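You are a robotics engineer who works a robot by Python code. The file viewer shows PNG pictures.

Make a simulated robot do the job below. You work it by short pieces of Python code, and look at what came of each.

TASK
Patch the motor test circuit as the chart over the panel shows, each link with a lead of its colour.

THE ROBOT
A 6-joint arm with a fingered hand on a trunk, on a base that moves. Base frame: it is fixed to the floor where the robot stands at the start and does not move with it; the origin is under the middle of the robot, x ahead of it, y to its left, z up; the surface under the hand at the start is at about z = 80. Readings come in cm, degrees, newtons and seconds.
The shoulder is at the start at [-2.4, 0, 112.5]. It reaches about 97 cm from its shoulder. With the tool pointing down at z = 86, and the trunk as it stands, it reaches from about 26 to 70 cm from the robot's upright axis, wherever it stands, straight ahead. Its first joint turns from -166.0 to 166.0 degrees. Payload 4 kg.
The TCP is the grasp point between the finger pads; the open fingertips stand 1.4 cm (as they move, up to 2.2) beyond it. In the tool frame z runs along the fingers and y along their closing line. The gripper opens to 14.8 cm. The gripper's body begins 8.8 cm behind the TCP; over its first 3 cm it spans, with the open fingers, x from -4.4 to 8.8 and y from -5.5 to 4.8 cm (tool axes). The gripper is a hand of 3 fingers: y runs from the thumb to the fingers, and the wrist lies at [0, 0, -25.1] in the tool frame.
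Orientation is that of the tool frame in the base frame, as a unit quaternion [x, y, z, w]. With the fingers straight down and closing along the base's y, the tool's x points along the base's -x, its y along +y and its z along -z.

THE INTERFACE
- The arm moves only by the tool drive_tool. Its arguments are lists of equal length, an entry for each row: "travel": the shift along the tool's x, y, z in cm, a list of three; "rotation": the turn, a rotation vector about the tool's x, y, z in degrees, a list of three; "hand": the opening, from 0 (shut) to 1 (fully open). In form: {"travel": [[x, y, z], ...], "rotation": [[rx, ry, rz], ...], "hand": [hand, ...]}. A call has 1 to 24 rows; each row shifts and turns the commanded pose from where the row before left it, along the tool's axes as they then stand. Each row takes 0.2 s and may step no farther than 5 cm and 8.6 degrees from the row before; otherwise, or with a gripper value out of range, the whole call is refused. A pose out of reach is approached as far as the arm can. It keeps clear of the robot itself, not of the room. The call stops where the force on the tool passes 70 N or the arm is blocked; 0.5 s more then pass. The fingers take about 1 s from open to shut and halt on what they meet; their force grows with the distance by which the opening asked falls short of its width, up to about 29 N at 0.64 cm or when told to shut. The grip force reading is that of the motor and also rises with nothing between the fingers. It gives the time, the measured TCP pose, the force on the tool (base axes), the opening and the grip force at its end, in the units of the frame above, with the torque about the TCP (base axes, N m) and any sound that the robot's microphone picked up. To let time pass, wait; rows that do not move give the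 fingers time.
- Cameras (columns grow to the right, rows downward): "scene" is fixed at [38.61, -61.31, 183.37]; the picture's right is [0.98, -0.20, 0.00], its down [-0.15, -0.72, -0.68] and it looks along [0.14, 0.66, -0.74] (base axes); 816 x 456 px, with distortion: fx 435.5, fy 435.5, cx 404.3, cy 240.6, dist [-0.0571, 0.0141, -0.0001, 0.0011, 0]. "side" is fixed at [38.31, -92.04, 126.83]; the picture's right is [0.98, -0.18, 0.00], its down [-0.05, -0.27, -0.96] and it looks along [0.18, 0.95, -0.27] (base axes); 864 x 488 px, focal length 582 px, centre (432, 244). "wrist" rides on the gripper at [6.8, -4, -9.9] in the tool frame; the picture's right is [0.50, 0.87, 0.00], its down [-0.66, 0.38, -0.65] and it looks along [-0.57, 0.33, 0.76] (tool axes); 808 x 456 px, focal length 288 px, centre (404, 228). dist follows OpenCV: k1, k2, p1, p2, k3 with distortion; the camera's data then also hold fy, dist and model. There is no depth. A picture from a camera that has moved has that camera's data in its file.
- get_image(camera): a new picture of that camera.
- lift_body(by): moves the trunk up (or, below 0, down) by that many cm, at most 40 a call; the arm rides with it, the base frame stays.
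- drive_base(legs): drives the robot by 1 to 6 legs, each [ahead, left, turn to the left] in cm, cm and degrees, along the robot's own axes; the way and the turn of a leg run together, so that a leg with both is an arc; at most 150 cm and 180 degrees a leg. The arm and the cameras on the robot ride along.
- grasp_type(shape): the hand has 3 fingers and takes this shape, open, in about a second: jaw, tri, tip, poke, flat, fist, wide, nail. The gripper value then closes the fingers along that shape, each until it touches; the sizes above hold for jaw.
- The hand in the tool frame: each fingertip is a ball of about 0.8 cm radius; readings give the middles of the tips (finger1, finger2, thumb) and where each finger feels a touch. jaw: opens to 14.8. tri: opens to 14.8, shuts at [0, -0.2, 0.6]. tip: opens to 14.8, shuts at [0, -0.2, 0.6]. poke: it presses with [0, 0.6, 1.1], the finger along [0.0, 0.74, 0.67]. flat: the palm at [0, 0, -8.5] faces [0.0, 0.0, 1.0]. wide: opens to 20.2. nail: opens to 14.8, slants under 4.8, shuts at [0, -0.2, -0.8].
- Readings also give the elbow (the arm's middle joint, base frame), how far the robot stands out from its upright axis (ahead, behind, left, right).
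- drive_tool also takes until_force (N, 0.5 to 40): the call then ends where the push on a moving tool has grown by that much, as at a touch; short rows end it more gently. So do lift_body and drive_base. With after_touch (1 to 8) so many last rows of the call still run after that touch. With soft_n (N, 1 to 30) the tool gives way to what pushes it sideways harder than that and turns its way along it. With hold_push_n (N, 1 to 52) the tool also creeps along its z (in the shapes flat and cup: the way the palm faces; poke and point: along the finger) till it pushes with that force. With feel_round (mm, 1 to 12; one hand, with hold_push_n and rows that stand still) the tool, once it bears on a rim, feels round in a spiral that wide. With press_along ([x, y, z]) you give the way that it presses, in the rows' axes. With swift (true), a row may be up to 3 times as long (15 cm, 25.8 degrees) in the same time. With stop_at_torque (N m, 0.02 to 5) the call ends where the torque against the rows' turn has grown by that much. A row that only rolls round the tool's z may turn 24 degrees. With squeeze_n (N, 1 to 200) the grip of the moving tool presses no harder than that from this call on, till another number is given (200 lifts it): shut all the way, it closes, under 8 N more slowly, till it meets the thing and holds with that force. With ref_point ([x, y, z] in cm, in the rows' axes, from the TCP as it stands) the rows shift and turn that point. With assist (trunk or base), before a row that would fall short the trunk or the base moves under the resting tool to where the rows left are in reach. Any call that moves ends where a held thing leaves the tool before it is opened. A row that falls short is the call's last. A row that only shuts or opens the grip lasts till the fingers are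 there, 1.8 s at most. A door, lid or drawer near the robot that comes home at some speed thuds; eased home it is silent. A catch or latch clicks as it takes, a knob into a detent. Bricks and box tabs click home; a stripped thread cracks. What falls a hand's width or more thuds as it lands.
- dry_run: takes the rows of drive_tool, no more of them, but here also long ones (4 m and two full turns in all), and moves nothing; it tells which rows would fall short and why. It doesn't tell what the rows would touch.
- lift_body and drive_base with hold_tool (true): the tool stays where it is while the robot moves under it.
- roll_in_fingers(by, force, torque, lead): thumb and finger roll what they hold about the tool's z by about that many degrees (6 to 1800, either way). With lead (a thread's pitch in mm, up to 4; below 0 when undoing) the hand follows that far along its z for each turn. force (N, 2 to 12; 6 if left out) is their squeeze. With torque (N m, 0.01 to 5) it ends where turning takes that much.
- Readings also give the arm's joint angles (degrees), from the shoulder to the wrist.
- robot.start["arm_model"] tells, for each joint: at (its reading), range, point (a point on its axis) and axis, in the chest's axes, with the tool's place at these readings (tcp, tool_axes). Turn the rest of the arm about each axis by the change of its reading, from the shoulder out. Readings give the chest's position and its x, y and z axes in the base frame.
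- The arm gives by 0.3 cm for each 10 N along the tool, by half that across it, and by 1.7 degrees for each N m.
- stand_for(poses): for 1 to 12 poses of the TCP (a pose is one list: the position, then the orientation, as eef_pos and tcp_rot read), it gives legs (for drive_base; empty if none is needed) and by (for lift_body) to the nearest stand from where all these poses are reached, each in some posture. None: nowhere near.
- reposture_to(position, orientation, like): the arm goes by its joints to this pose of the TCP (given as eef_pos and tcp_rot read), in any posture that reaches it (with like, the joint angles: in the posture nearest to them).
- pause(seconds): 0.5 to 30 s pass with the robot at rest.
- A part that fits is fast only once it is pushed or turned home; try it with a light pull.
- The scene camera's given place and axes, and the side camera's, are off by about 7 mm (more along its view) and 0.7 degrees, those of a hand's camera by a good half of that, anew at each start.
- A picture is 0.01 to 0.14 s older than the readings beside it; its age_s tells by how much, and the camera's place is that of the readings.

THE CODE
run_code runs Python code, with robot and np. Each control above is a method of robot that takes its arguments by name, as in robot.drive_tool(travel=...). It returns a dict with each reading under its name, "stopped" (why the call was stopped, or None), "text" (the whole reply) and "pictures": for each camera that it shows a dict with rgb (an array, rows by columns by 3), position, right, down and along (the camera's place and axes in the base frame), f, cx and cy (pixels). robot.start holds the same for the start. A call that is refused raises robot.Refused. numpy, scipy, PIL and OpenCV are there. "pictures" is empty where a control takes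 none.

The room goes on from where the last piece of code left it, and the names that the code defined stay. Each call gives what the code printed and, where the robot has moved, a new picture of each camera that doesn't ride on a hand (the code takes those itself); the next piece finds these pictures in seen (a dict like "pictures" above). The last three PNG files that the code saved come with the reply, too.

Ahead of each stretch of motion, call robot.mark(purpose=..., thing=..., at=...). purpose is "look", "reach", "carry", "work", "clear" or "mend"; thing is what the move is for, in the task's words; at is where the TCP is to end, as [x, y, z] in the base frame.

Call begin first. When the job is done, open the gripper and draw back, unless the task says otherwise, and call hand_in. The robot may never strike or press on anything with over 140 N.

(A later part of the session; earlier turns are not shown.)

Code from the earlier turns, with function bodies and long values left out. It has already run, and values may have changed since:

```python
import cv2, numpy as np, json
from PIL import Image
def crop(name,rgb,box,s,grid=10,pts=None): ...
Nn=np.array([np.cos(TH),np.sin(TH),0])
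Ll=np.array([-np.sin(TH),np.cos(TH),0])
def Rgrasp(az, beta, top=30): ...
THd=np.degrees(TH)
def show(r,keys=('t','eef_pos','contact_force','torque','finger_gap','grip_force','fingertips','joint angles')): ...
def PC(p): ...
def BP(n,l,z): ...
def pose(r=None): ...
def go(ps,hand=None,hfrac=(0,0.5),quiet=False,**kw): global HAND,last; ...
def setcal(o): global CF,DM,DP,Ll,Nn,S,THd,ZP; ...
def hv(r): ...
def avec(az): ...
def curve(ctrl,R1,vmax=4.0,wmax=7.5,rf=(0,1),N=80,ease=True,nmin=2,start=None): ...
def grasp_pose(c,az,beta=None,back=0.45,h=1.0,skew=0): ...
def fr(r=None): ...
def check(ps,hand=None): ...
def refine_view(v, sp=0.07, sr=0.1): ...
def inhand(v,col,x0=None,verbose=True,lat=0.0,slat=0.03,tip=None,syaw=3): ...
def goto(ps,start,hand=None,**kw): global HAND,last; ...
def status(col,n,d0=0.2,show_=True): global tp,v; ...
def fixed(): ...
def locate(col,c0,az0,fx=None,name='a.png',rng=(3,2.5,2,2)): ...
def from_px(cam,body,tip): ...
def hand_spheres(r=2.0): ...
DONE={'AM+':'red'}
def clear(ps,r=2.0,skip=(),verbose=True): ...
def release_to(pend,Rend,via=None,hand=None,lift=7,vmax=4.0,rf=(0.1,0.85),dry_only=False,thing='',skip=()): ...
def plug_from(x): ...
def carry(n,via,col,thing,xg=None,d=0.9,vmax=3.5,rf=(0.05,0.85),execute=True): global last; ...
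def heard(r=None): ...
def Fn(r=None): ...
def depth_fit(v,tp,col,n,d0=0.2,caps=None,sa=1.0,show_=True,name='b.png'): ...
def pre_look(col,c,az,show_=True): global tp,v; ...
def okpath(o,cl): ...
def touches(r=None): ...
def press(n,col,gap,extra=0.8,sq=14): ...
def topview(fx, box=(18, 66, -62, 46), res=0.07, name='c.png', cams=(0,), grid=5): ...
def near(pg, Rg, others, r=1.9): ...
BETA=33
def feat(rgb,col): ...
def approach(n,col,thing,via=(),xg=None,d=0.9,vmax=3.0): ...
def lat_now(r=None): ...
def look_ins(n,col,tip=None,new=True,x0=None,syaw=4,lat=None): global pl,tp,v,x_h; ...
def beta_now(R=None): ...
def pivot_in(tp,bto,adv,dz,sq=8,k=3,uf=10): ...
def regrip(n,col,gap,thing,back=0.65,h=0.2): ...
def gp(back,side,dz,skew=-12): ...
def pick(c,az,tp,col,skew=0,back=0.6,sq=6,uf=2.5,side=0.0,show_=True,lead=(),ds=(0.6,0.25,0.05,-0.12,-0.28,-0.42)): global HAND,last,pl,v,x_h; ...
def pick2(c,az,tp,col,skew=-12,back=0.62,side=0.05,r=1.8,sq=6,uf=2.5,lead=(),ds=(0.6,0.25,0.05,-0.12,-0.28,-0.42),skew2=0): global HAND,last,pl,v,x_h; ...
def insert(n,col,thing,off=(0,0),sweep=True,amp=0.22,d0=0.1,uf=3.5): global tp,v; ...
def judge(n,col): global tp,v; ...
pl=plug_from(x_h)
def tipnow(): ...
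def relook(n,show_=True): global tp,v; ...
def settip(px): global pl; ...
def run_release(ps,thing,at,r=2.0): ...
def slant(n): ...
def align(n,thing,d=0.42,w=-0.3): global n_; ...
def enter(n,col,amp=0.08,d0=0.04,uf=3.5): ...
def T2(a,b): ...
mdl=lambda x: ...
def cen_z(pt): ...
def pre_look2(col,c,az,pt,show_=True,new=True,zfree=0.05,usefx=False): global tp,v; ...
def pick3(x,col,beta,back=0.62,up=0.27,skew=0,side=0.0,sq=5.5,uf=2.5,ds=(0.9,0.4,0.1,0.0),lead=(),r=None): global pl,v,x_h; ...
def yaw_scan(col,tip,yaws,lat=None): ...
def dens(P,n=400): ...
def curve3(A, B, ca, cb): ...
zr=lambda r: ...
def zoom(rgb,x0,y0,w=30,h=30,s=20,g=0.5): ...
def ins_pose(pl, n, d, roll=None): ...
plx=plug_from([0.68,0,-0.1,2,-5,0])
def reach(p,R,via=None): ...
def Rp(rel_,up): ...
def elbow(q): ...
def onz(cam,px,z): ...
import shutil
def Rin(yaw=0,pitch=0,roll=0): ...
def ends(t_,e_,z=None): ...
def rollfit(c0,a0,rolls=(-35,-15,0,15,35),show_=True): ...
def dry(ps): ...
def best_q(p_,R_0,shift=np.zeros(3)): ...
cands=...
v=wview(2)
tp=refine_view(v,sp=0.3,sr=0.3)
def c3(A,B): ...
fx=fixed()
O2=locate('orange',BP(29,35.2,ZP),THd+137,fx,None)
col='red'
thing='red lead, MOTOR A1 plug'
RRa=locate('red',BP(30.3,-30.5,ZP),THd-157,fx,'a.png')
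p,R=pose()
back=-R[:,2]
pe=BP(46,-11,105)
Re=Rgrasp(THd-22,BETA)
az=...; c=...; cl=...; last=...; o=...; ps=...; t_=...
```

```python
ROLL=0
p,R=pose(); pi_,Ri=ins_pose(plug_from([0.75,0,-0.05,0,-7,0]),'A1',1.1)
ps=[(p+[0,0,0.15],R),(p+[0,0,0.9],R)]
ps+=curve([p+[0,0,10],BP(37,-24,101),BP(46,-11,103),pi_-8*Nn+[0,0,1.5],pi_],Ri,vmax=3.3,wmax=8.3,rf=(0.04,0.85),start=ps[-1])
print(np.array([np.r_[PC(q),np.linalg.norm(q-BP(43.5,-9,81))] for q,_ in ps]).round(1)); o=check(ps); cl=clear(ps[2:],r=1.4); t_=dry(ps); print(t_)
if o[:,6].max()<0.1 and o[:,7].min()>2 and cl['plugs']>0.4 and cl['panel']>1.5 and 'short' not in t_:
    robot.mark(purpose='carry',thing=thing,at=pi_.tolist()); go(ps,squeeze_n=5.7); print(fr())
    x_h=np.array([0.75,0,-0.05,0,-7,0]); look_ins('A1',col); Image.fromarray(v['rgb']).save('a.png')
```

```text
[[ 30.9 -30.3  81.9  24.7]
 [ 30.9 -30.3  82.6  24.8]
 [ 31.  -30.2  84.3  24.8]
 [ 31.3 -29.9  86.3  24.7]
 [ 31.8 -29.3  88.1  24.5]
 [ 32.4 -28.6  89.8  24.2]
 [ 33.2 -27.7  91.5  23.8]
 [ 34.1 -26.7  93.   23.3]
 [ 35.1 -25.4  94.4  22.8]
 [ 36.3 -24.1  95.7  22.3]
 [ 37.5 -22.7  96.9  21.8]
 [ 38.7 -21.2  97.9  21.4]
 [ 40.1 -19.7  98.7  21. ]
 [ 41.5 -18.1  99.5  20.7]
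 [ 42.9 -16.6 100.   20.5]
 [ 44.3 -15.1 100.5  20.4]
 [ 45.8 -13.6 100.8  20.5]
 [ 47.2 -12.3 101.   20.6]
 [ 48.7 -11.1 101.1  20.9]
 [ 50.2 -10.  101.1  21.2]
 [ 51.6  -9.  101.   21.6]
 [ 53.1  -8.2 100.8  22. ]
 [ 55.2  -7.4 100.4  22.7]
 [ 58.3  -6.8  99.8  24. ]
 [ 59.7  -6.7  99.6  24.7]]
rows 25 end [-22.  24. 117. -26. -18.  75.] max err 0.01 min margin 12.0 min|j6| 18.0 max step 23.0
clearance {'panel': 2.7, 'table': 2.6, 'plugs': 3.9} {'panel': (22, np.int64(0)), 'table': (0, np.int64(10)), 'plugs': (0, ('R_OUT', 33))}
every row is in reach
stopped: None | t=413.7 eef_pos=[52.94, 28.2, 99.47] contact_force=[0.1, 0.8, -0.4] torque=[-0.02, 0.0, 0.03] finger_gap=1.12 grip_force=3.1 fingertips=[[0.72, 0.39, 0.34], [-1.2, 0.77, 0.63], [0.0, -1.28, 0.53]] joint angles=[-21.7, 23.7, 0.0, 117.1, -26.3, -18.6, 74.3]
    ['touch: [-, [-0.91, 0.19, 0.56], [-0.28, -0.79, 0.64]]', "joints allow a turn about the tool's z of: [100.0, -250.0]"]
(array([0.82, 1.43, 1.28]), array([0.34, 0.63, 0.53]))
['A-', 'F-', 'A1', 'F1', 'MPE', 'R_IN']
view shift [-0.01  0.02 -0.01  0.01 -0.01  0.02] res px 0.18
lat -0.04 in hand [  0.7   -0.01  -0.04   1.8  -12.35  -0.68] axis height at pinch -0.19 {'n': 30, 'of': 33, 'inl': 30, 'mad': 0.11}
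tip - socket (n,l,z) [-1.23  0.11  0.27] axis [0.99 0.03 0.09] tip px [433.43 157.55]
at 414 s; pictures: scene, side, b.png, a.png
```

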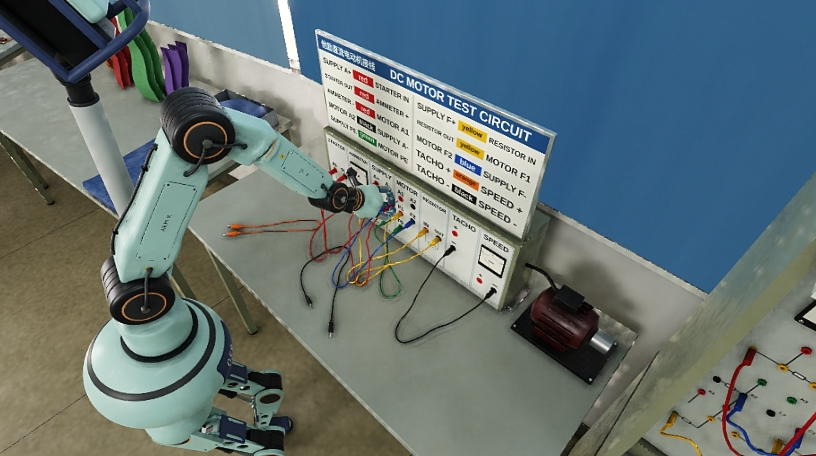

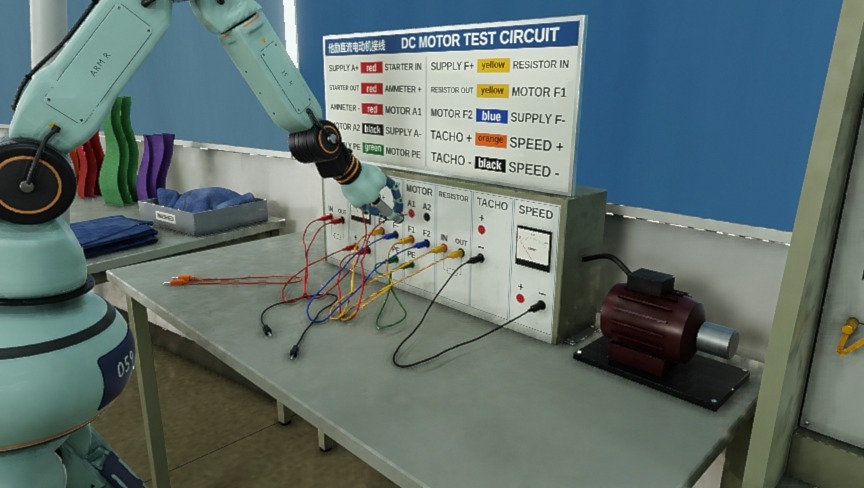

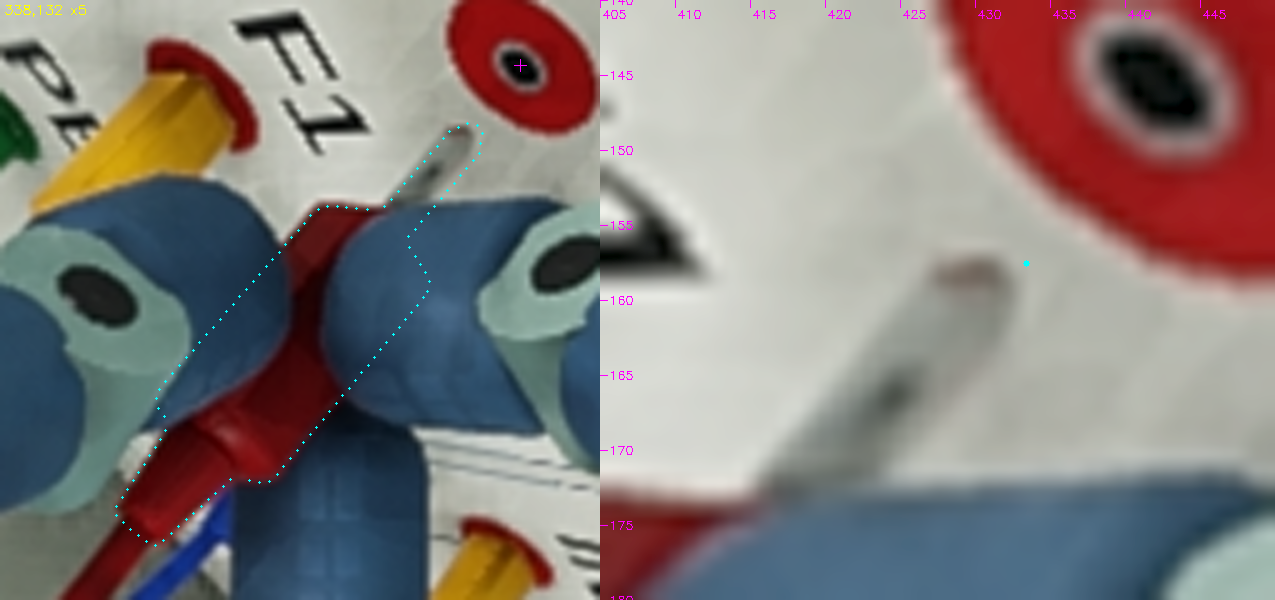

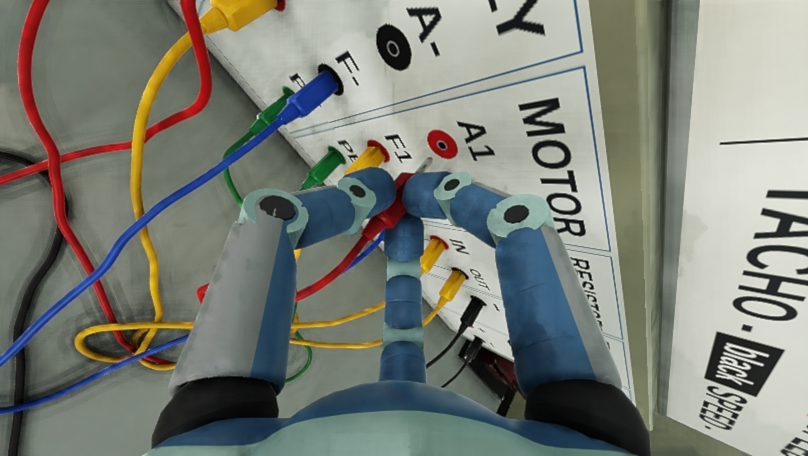

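```python
look_ins('A1',col,tip=(431.8,157.5),new=False,x0=x_h)
shutil.copy('b.png','a.png')
o=check([ins_pose(pl,'A1',d) for d in (0.5,0,-0.6,-1.6)]); clear([ins_pose(pl,'A1',-0.6)],r=1.4)
if np.abs(o[:,4]).min()>8: align('A1',thing)
```

```text
lat -0.04 in hand [  0.71  -0.02  -0.08   1.73 -10.9   -2.1 ] axis height at pinch -0.22 {'n': 30, 'of': 34, 'inl': 30, 'mad': 0.3}
tip - socket (n,l,z) [-1.22  0.1   0.15] axis [1.   0.03 0.07] tip px [431.97 157.62]
rows 4 end [-24.  26. 109. -31.  -9.  82.] max err 0.01 min margin 34.0 min|j6| 9.0 max step 8.0
clearance {'panel': 0.8, 'table': 17.9, 'plugs': 4.6} {'panel': (0, np.int64(0)), 'table': (0, np.int64(20)), 'plugs': (0, ('F1', 10))}
stopped: None | t=414.7 eef_pos=[53.58, 28.93, 99.89] contact_force=[-0.5, 0.2, -0.4] torque=[-0.02, -0.02, -0.04] finger_gap=1.12 grip_force=3.0 fingertips=[[0.72, 0.39, 0.34], [-1.2, 0.77, 0.63], [0.0, -1.28, 0.53]] joint angles=[-23.5, 23.6, 0.0, 113.1, -25.3, -10.1, 76.2]
    ['touch: [-, [-0.93, 0.18, 0.55], [-0.34, -0.84, 0.49]]', "joints allow a turn about the tool's z of: [100.0, -250.0]"]
view shift [ 0.05  0.03 -0.02  0.03 -0.03  0.02] res px 0.15
tip by the old estimate [-0.41  0.17  0.35] px [431.97 157.62] hole px [432.87 155.31] target seen True
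at 415 s; pictures: scene, side, a.png, b.png
```

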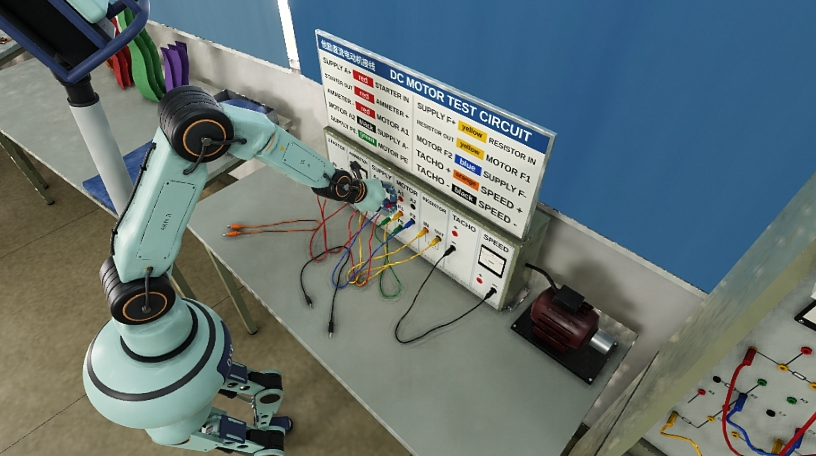

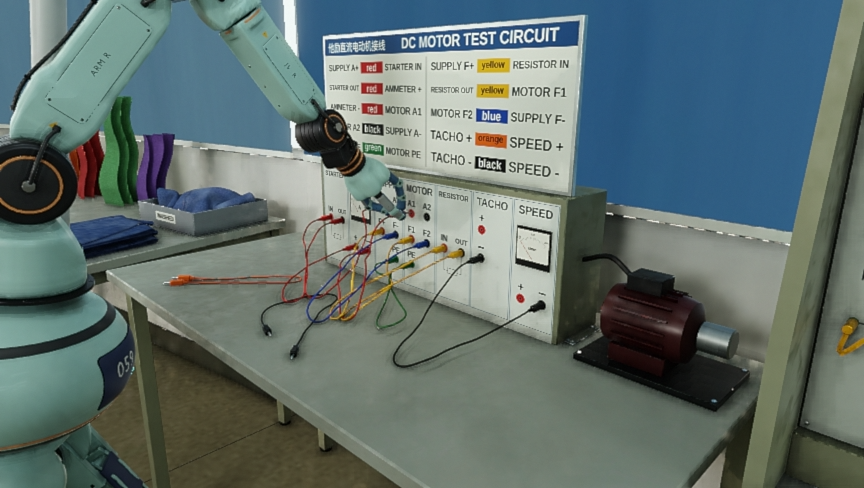

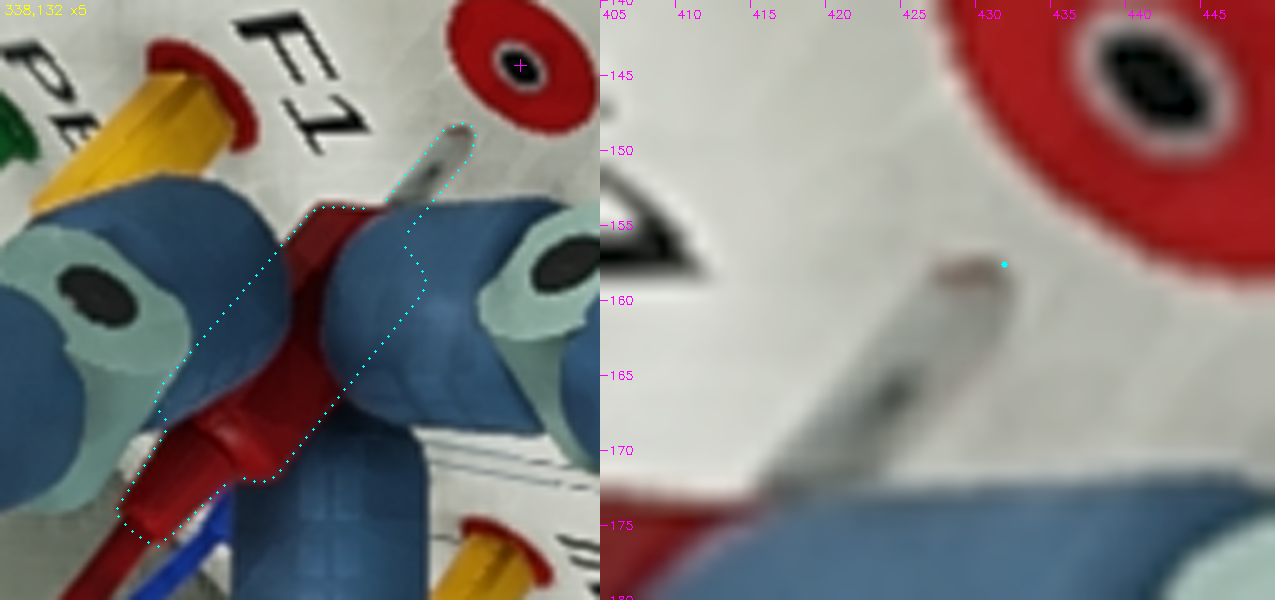

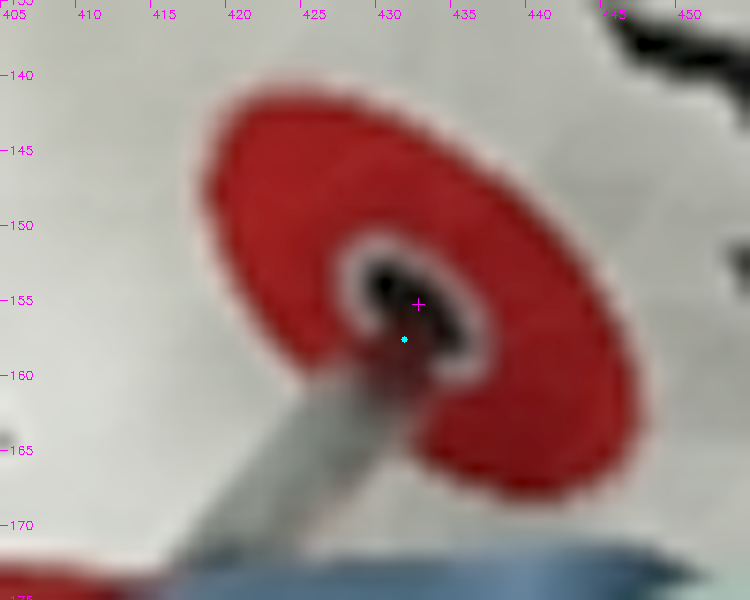

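```python
settip((432.5,157.1))
ok,x=enter('A1',col,amp=0.06,d0=0.03)
```

```text
tip shift [0.03 0.01 0.02]
stopped: None | t=416.6 eef_pos=[54.24, 29.29, 99.56] contact_force=[-2.2, -1.5, 0.4] torque=[0.01, 0.01, 0.05] finger_gap=1.11 grip_force=4.2 fingertips=[[0.72, 0.39, 0.34], [-1.2, 0.77, 0.63], [-0.02, -1.37, 0.66]] joint angles=[-23.6, 24.9, 0.0, 111.4, -26.2, -9.8, 77.1]
    ['touch: [-, [-0.9, 0.17, 0.6], [-0.28, -0.89, 0.59]]', "joints allow a turn about the tool's z of: [90.0, -250.0]"]
view shift [ 0.01  0.02  0.06  0.03 -0.01 -0.02] res px 0.12
tip by the old estimate [ 0.46  0.05 -0.04]
gap, yaw, pitch, roll, dl, dz [ 1.24 -1.44 -1.64  2.69  0.    0.02] {'n': 31, 'of': 34, 'inl': 31, 'mad': 0.18}
by the hole: centre [ 0.7  -0.   -0.07] axis at pinch (left,up) [-0.01 -0.23] yaw,pitch [  0.5 -12.5] lat reading 0.01
entered [-2.66  0.01  0.4 ]
at 417 s; pictures: scene, side, b.png
```

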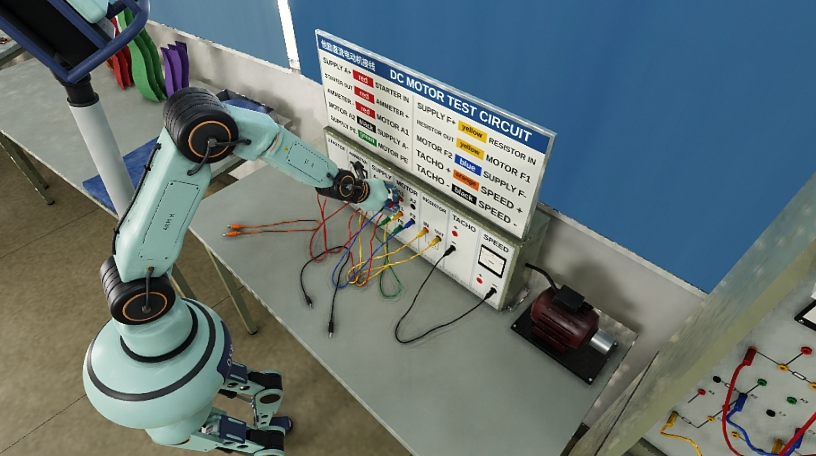

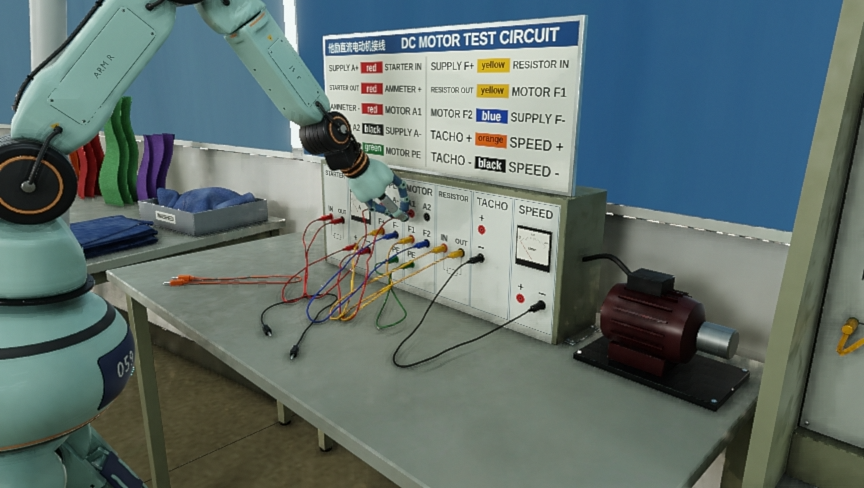

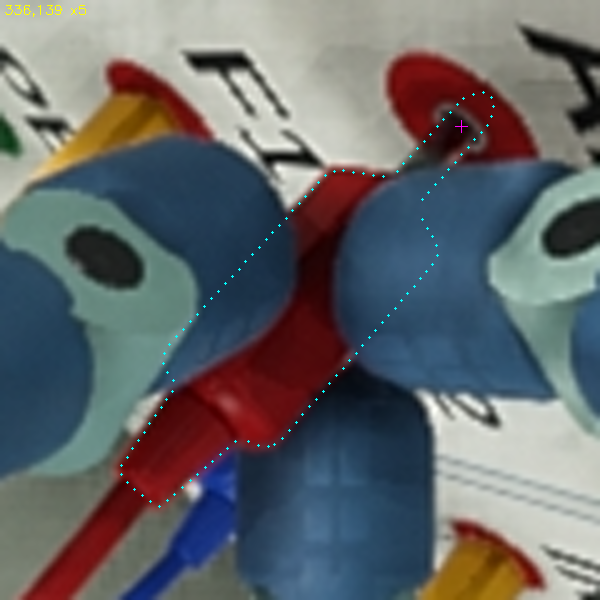

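```python
pivot_in(tp,38,0.45,-0.03,sq=8); x=status(col,'A1',0.85); print(Fn(),last['touch'])
```

```text
stopped: None | t=417.6 eef_pos=[54.51, 29.36, 99.44] contact_force=[-4.0, -1.5, 0.5] torque=[-0.01, -0.01, 0.02] finger_gap=1.13 grip_force=8.2 fingertips=[[0.38, 0.21, 0.18], [-1.11, 0.73, 0.65], [-0.01, -1.2, 0.51]] joint angles=[-22.9, 25.9, 0.0, 114.3, -18.7, -19.4, 69.0]
    ['touch: [[0.09, 0.2, 1.0], [-0.87, 0.23, 0.49], [-0.28, -0.85, 0.47]]', "joints allow a turn about the tool's z of: [100.0, -240.0]"]
beta 38.0
view shift [-0.02  0.08  0.03  0.01  0.03  0.  ] res px 0.15
TCP-socket [-2.84  0.11  1.07] F(n,l,z) [-4.15  1.03  0.5 ] r [0.43 1.33 1.2 ]
gap, yaw, pitch, roll, dl, dz [ 0.79 -1.11 -1.79  5.59  0.01  0.01] {'n': 30, 'of': 37, 'inl': 30, 'mad': 0.03}
[-4.15  1.03  0.5 ] [[0.09, 0.2, 1.0], [-0.87, 0.23, 0.49], [-0.28, -0.85, 0.47]]
at 418 s; pictures: scene, side, b.png
```

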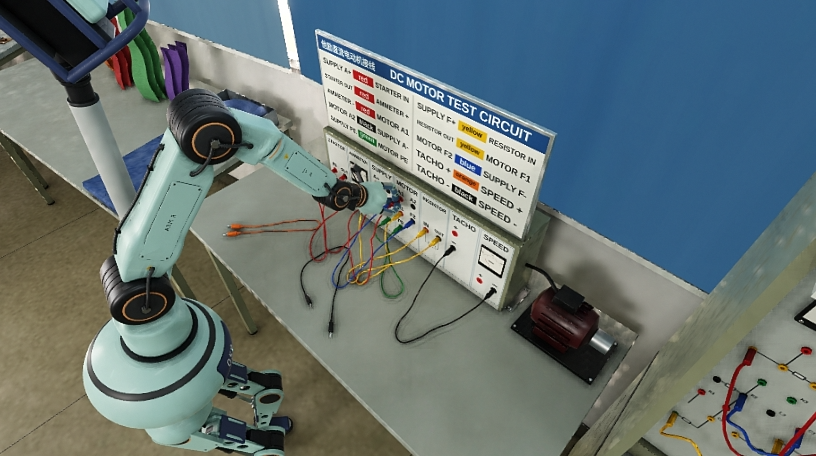

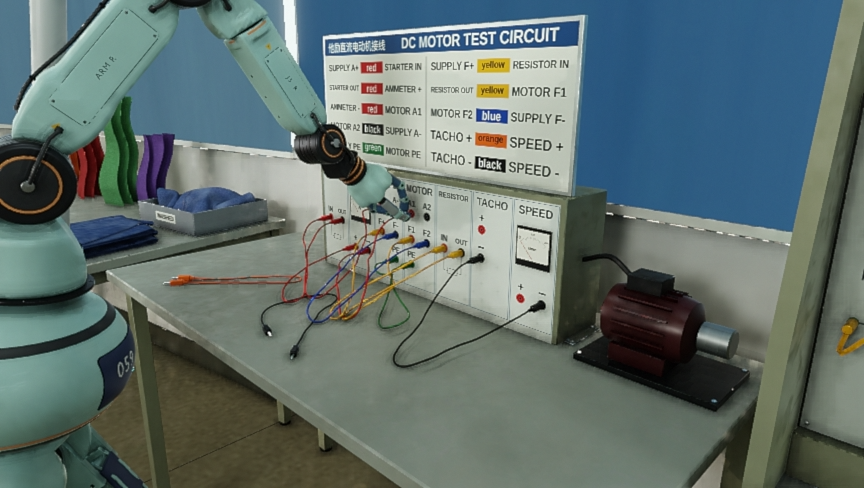

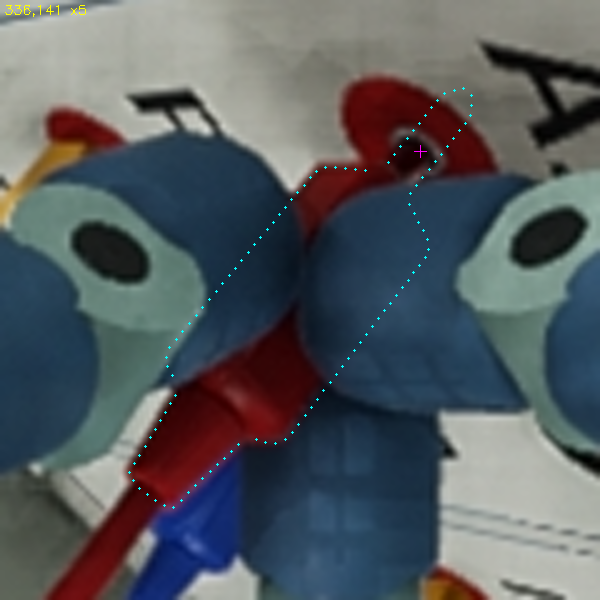

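```python
press('A1',col,x[0]); print(DONE)
fx=fixed(); topview(fx,box=(18,60,-30,25),res=0.05,cams=(0,))
crop('a.png',fx[1]['rgb'],(250,270,380,370),9)
```

```text
stopped: None | t=418.9 eef_pos=[55.41, 29.93, 99.69] contact_force=[-11.5, -8.9, 2.8] torque=[-0.06, 0.07, 0.03] finger_gap=1.11 grip_force=14.2 fingertips=[[0.29, 0.19, 0.15], [-1.22, 0.54, 0.58], [-0.01, -1.24, 0.48]] joint angles=[-23.2, 26.8, 0.0, 112.0, -19.5, -17.9, 69.9]
    ['touch: [[0.16, -0.03, 0.95], [-0.91, 0.24, 0.47], [-0.15, -0.83, 0.44]]', "joints allow a turn about the tool's z of: [100.0, -240.0]", 'heard: snap']
push [-14.52  -0.81   2.8 ] snap True
pull [ 2.75 -1.23  1.88] [] None
view shift [-0.06  0.03  0.07  0.03  0.01 -0.01] res px 0.15
TCP-socket [-2.2   0.11  1.24] F(n,l,z) [ 3.21 -0.63  1.3 ] r [0.41 1.3  1.24]
gap, yaw, pitch, roll, dl, dz [ 0.15 -0.21 -0.07 -1.59 -0.   -0.  ] {'n': 18, 'of': 30, 'inl': 18, 'mad': 0.02}
HOLDS
{'AM+': 'red', 'ST_OUT': 'red', 'ST_IN': 'red', 'A+': 'red', 'SP-': 'black', 'T-': 'black', 'R_OUT': 'yellow', 'MPE': 'green', 'SPE': 'green', 'F1': 'yellow', 'AM-': 'red', 'F+': 'yellow', 'R_IN': 'yellow', 'F-': 'blue', 'F2': 'blue', 'A1': 'red'}
at 420 s; pictures: scene, side, b.png, c.png, a.png
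```

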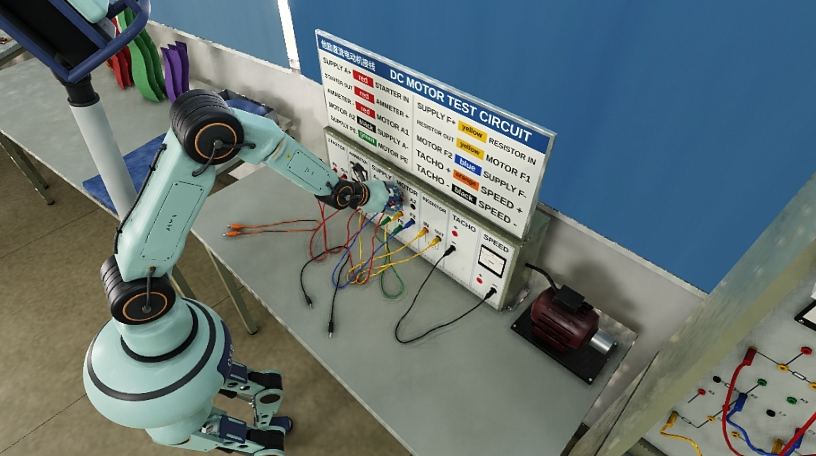

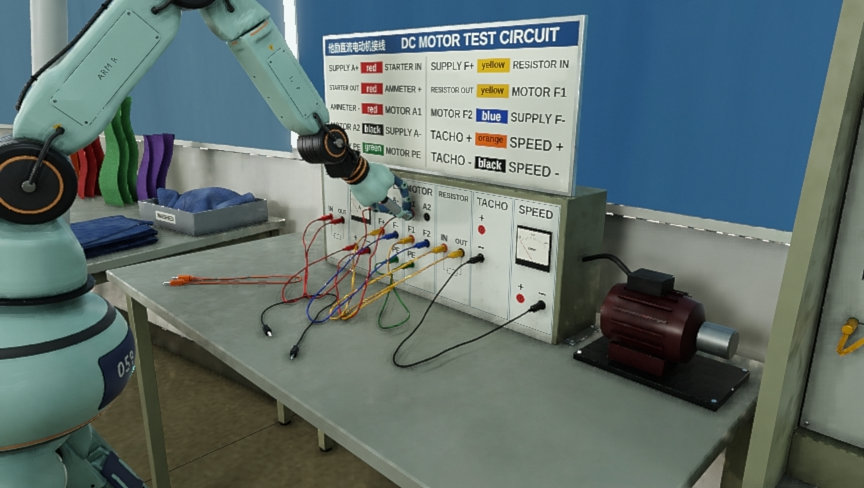

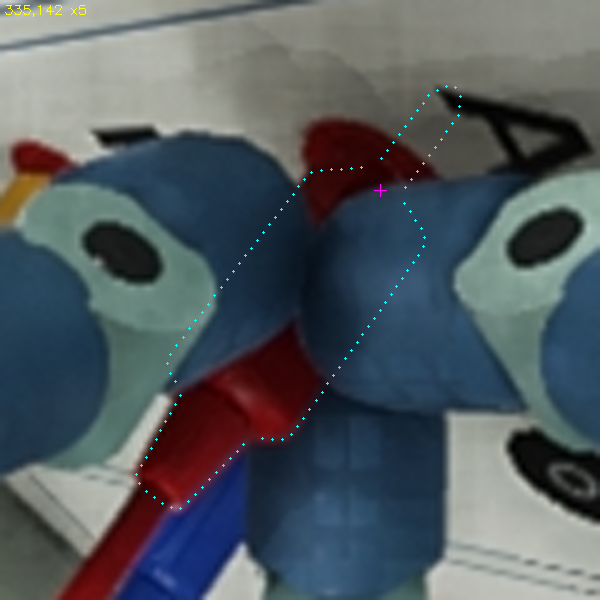

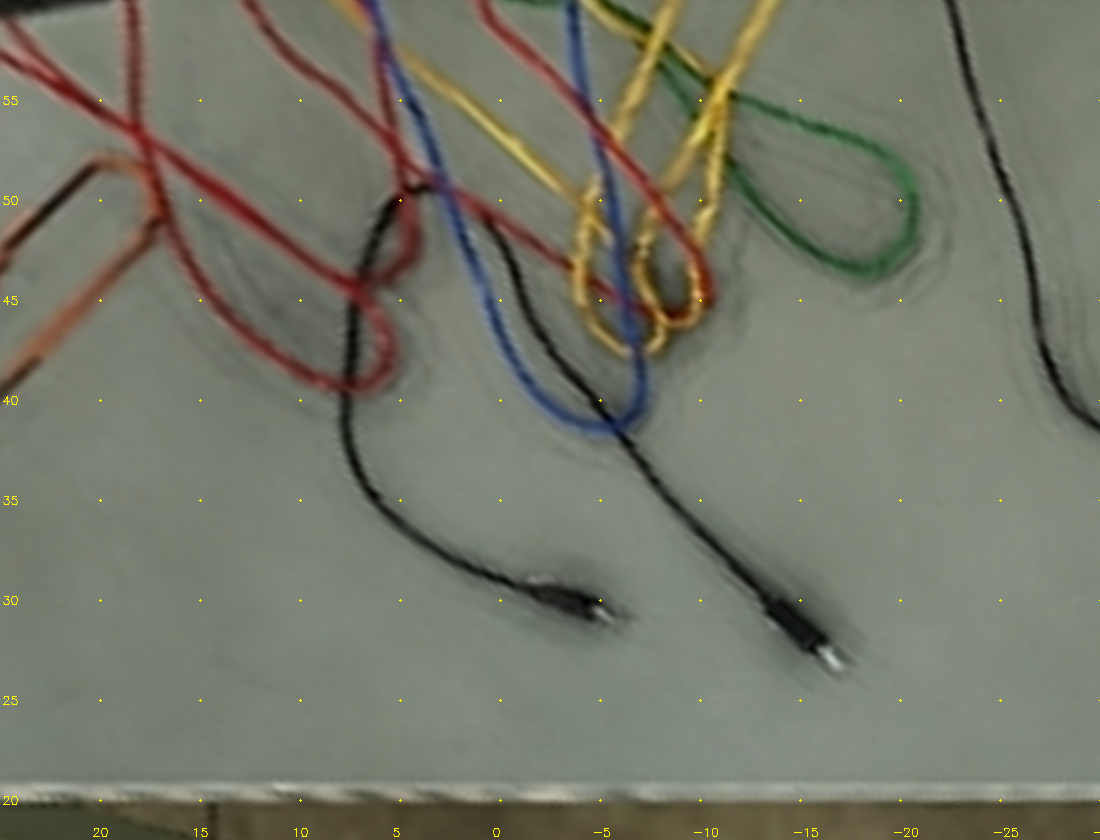

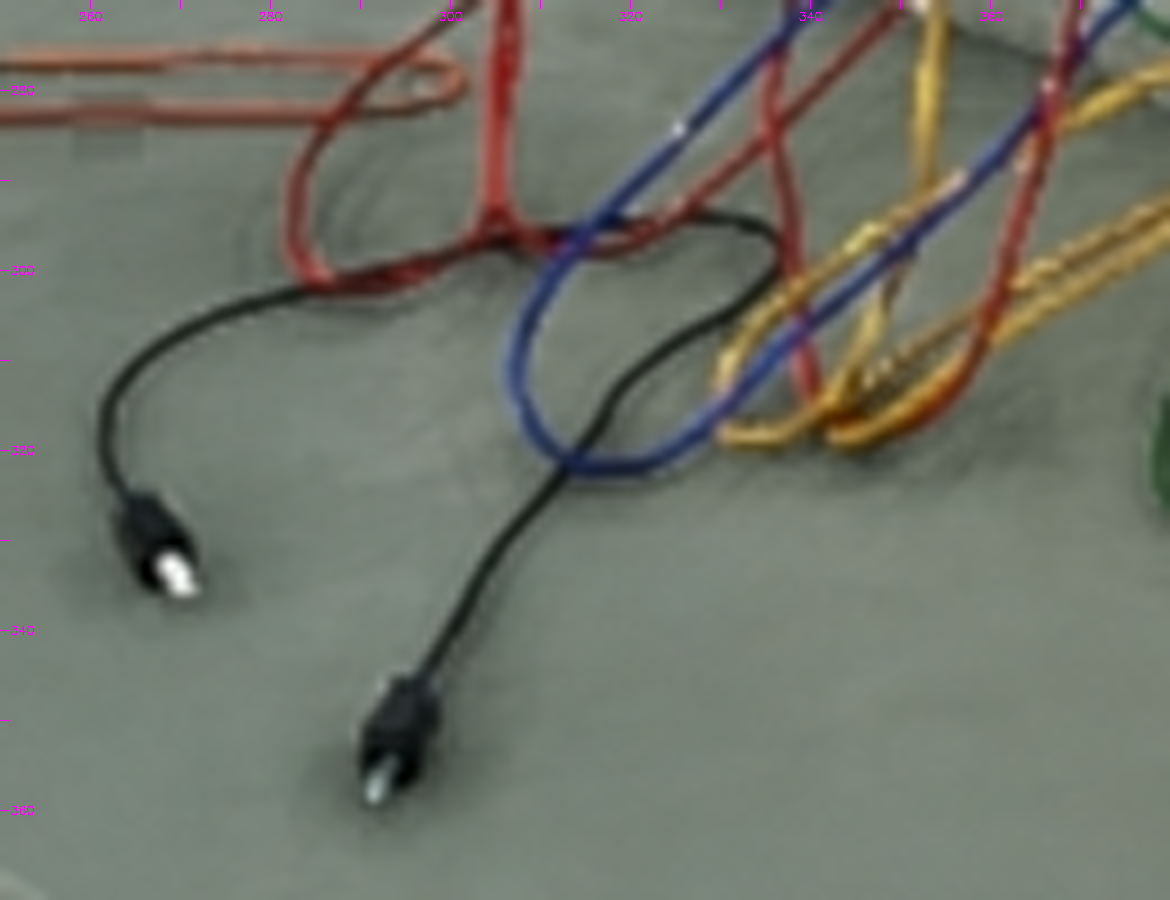

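```python
col='black'; thing='black lead, MOTOR A2 plug'
K1b=locate('black',BP(28.7,-14.8,ZP),THd-132,fx,'c.png')
c,az=K1b; pg,Rg=grasp_pose(c,az,back=0.65); pre=pg+[0,0,1.6]-0.3*avec(az)
ps,o,cl=release_to(pre,Rg,via=[BP(46,-11,107),BP(33,-14,103),BP(30,-13.5,92)],lift=6,rf=(0.1,0.9),vmax=3.6); t_=dry(ps); print(t_)
print(np.array([PC(q) for q,_ in ps]).round(1))
```

```text
plug at [32.02  3.79 80.6 ] panel [ 28.52 -15.04  80.6 ] az -97.7 rel -132.2 {'n': 32, 'of': 33, 'inl': 32, 'mad': 0.29}
rows 23 end [-31.  51. 108. 132. -69.  50.] max err 0.01 min margin 14.0 min|j6| 19.0 max step 24.0
clearance {'panel': 4.3, 'table': 1.6, 'plugs': 2.5} {'panel': (0, np.int64(0)), 'table': (19, np.int64(10)), 'plugs': (0, ('A1', 20))}
every row is in reach
[[ 62.4  -6.7  99.6]
 [ 61.8  -6.7 100.1]
 [ 60.1  -6.8 101.2]
 [ 57.7  -7.2 102.4]
 [ 55.9  -7.6 103. ]
 [ 54.   -8.1 103.5]
 [ 52.   -8.6 103.8]
 [ 50.   -9.2 103.9]
 [ 47.9  -9.8 103.8]
 [ 45.8 -10.3 103.5]
 [ 43.7 -10.9 103. ]
 [ 41.7 -11.4 102.3]
 [ 39.8 -11.9 101.4]
 [ 38.  -12.3 100.3]
 [ 36.3 -12.7  99.1]
 [ 34.8 -13.   97.6]
 [ 33.5 -13.3  96. ]
 [ 32.3 -13.5  94.2]
 [ 31.4 -13.7  92.3]
 [ 30.6 -13.8  90.4]
 [ 30.  -13.9  88.4]
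 [ 29.4 -14.1  85.2]
 [ 29.2 -14.2  83.6]]
at 420 s; pictures: scene, side, c.png
```

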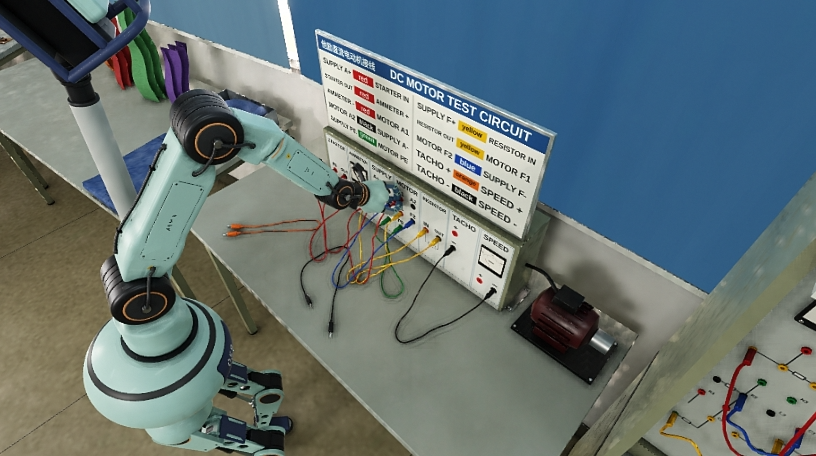

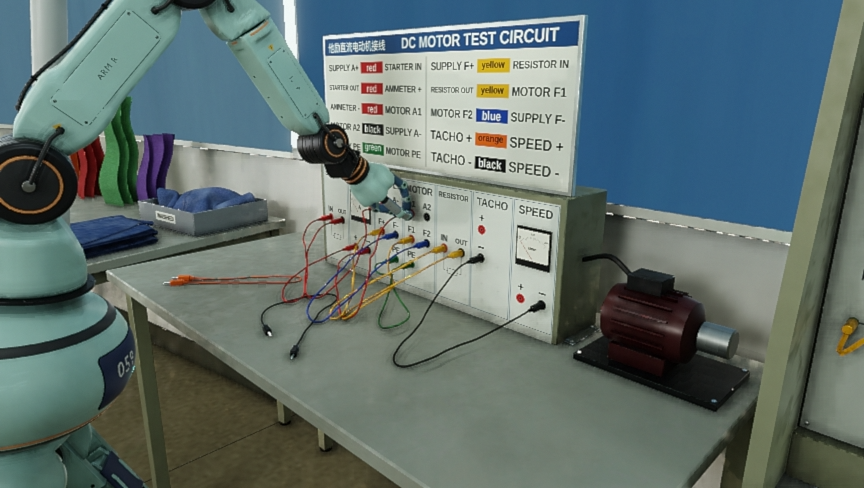

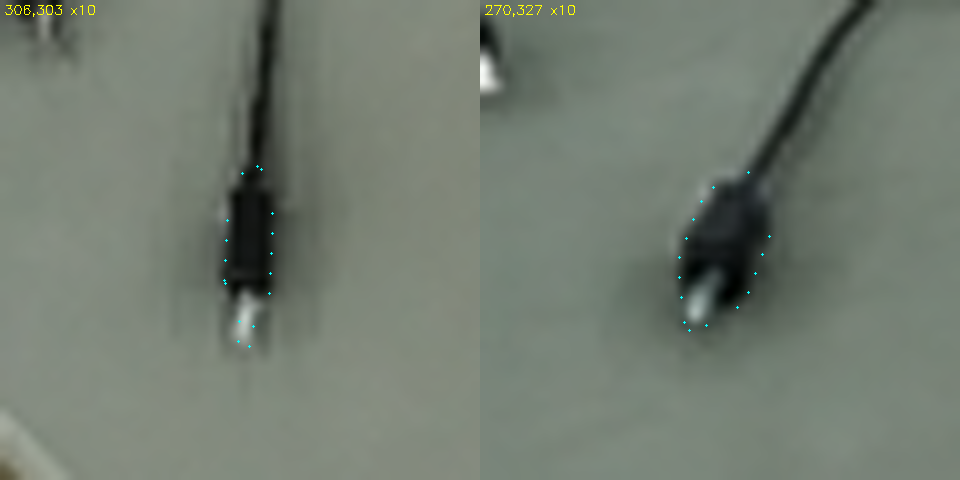

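```python
if okpath(o,cl) and 'short' not in t_:
    run_release(ps,thing,pg,r=2.0); c_f,az_f=c.copy(),az; c,az=pre_look(col,c,az)
    Image.fromarray(zoom(v['rgb'],330,150,100,100,8,0.6)).save('a.png')
```

```text
stopped: None | t=425.3 eef_pos=[32.07, 4.91, 83.46] contact_force=[-0.3, -0.4, -0.3] torque=[0.0, 0.0, 0.0] finger_gap=2.36 grip_force=0.1 fingertips=[[1.72, 0.98, 0.58], [-1.69, 1.01, 0.6], [-0.04, -2.13, 0.58]] joint angles=[-31.0, 50.6, 0.0, 108.5, 132.5, -69.3, 50.3]
    ["joints allow a turn about the tool's z of: [120.0, -220.0]"]
wrist fit [ 32.14   4.16 -97.66] {'n': 42, 'of': 56, 'inl': 42, 'mad': 0.15} moved by [0.12 0.37] 0.0
at 425 s; pictures: scene, side, b.png, a.png
```

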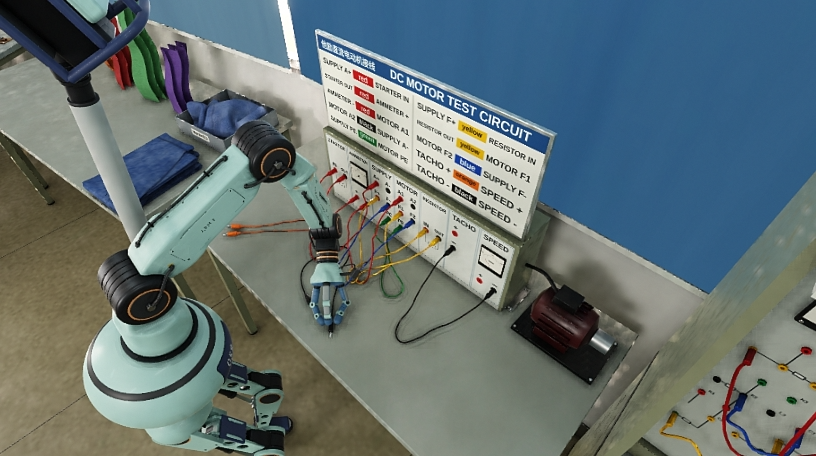

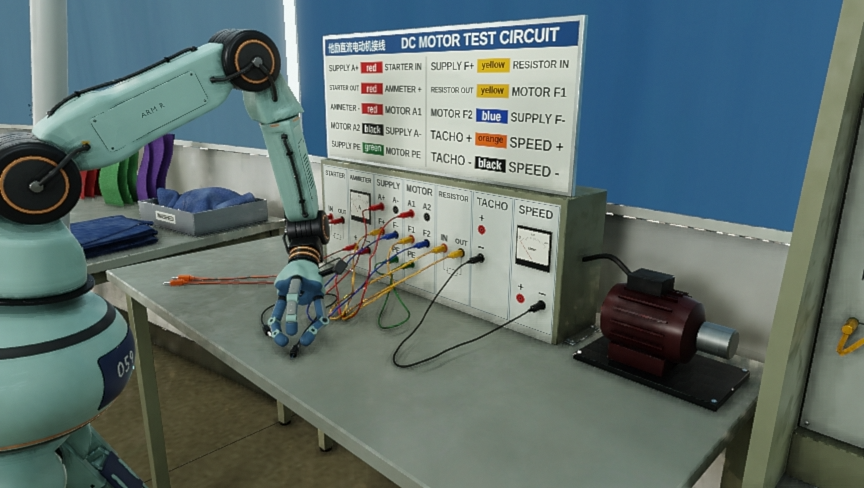

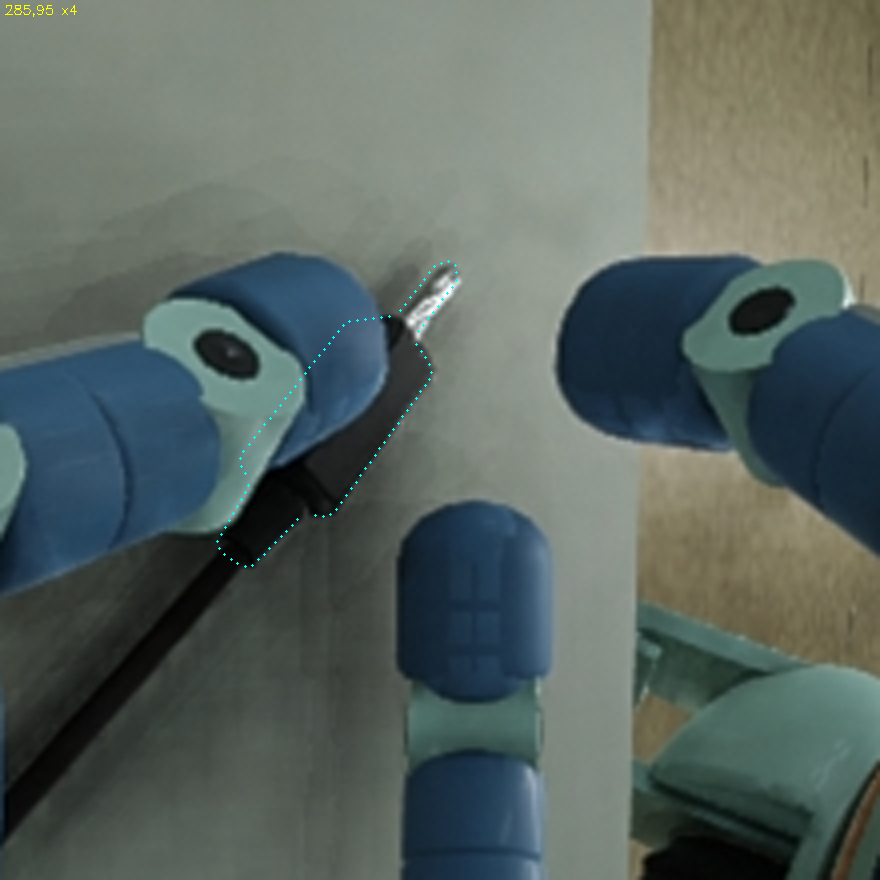

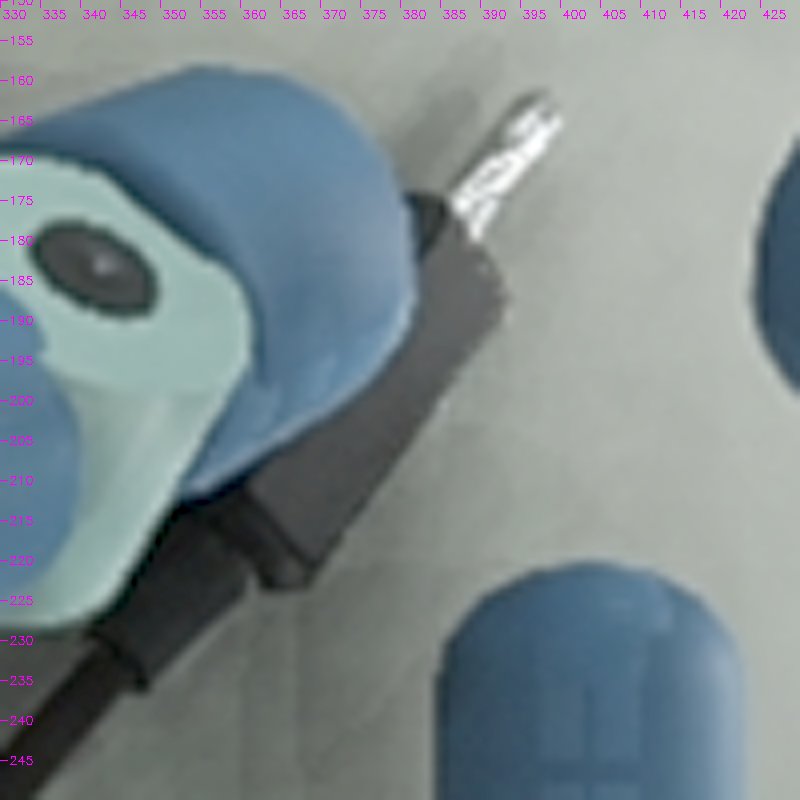

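```python
c2,a2=ends((399.3,162.0),(343.8,233.5))
print(pick(c,(az+a2)/2,tp,col,skew=0,back=0.6,side=0.0,sq=5.5))
```

```text
len 5.56 az -98.6 centre [32.09  4.14 80.6 ]
stopped: None | t=428.1 eef_pos=[32.08, 4.63, 81.79] contact_force=[0.5, -0.2, 0.5] torque=[0.01, 0.06, 0.03] finger_gap=1.31 grip_force=3.0 fingertips=[[0.92, 0.65, 0.43], [-1.25, 0.82, 0.55], [-0.01, -1.29, 0.4]] joint angles=[-30.6, 53.0, 0.0, 107.3, 131.9, -68.3, 51.8]
    ['mean force: [-0.01, -0.1, 1.32]', 'touch: [-, [-0.91, 0.33, 0.52], [-0.3, -0.81, 0.51]]', "joints allow a turn about the tool's z of: [120.0, -220.0]", 'a touch in row 6; it went on from row 7']
TCP over plan -0.19 tips z [82.49 80.92 81.03] r [1.13 1.49 1.29] [None, [-0.91, 0.33, 0.52], [-0.3, -0.81, 0.51]]
in hand [ 0.59 -0.    0.03  0.91  2.46  0.49] {'n': 12, 'of': 45, 'inl': 11, 'mad': 0.1}
True
at 428 s; pictures: scene, side, a.png
```

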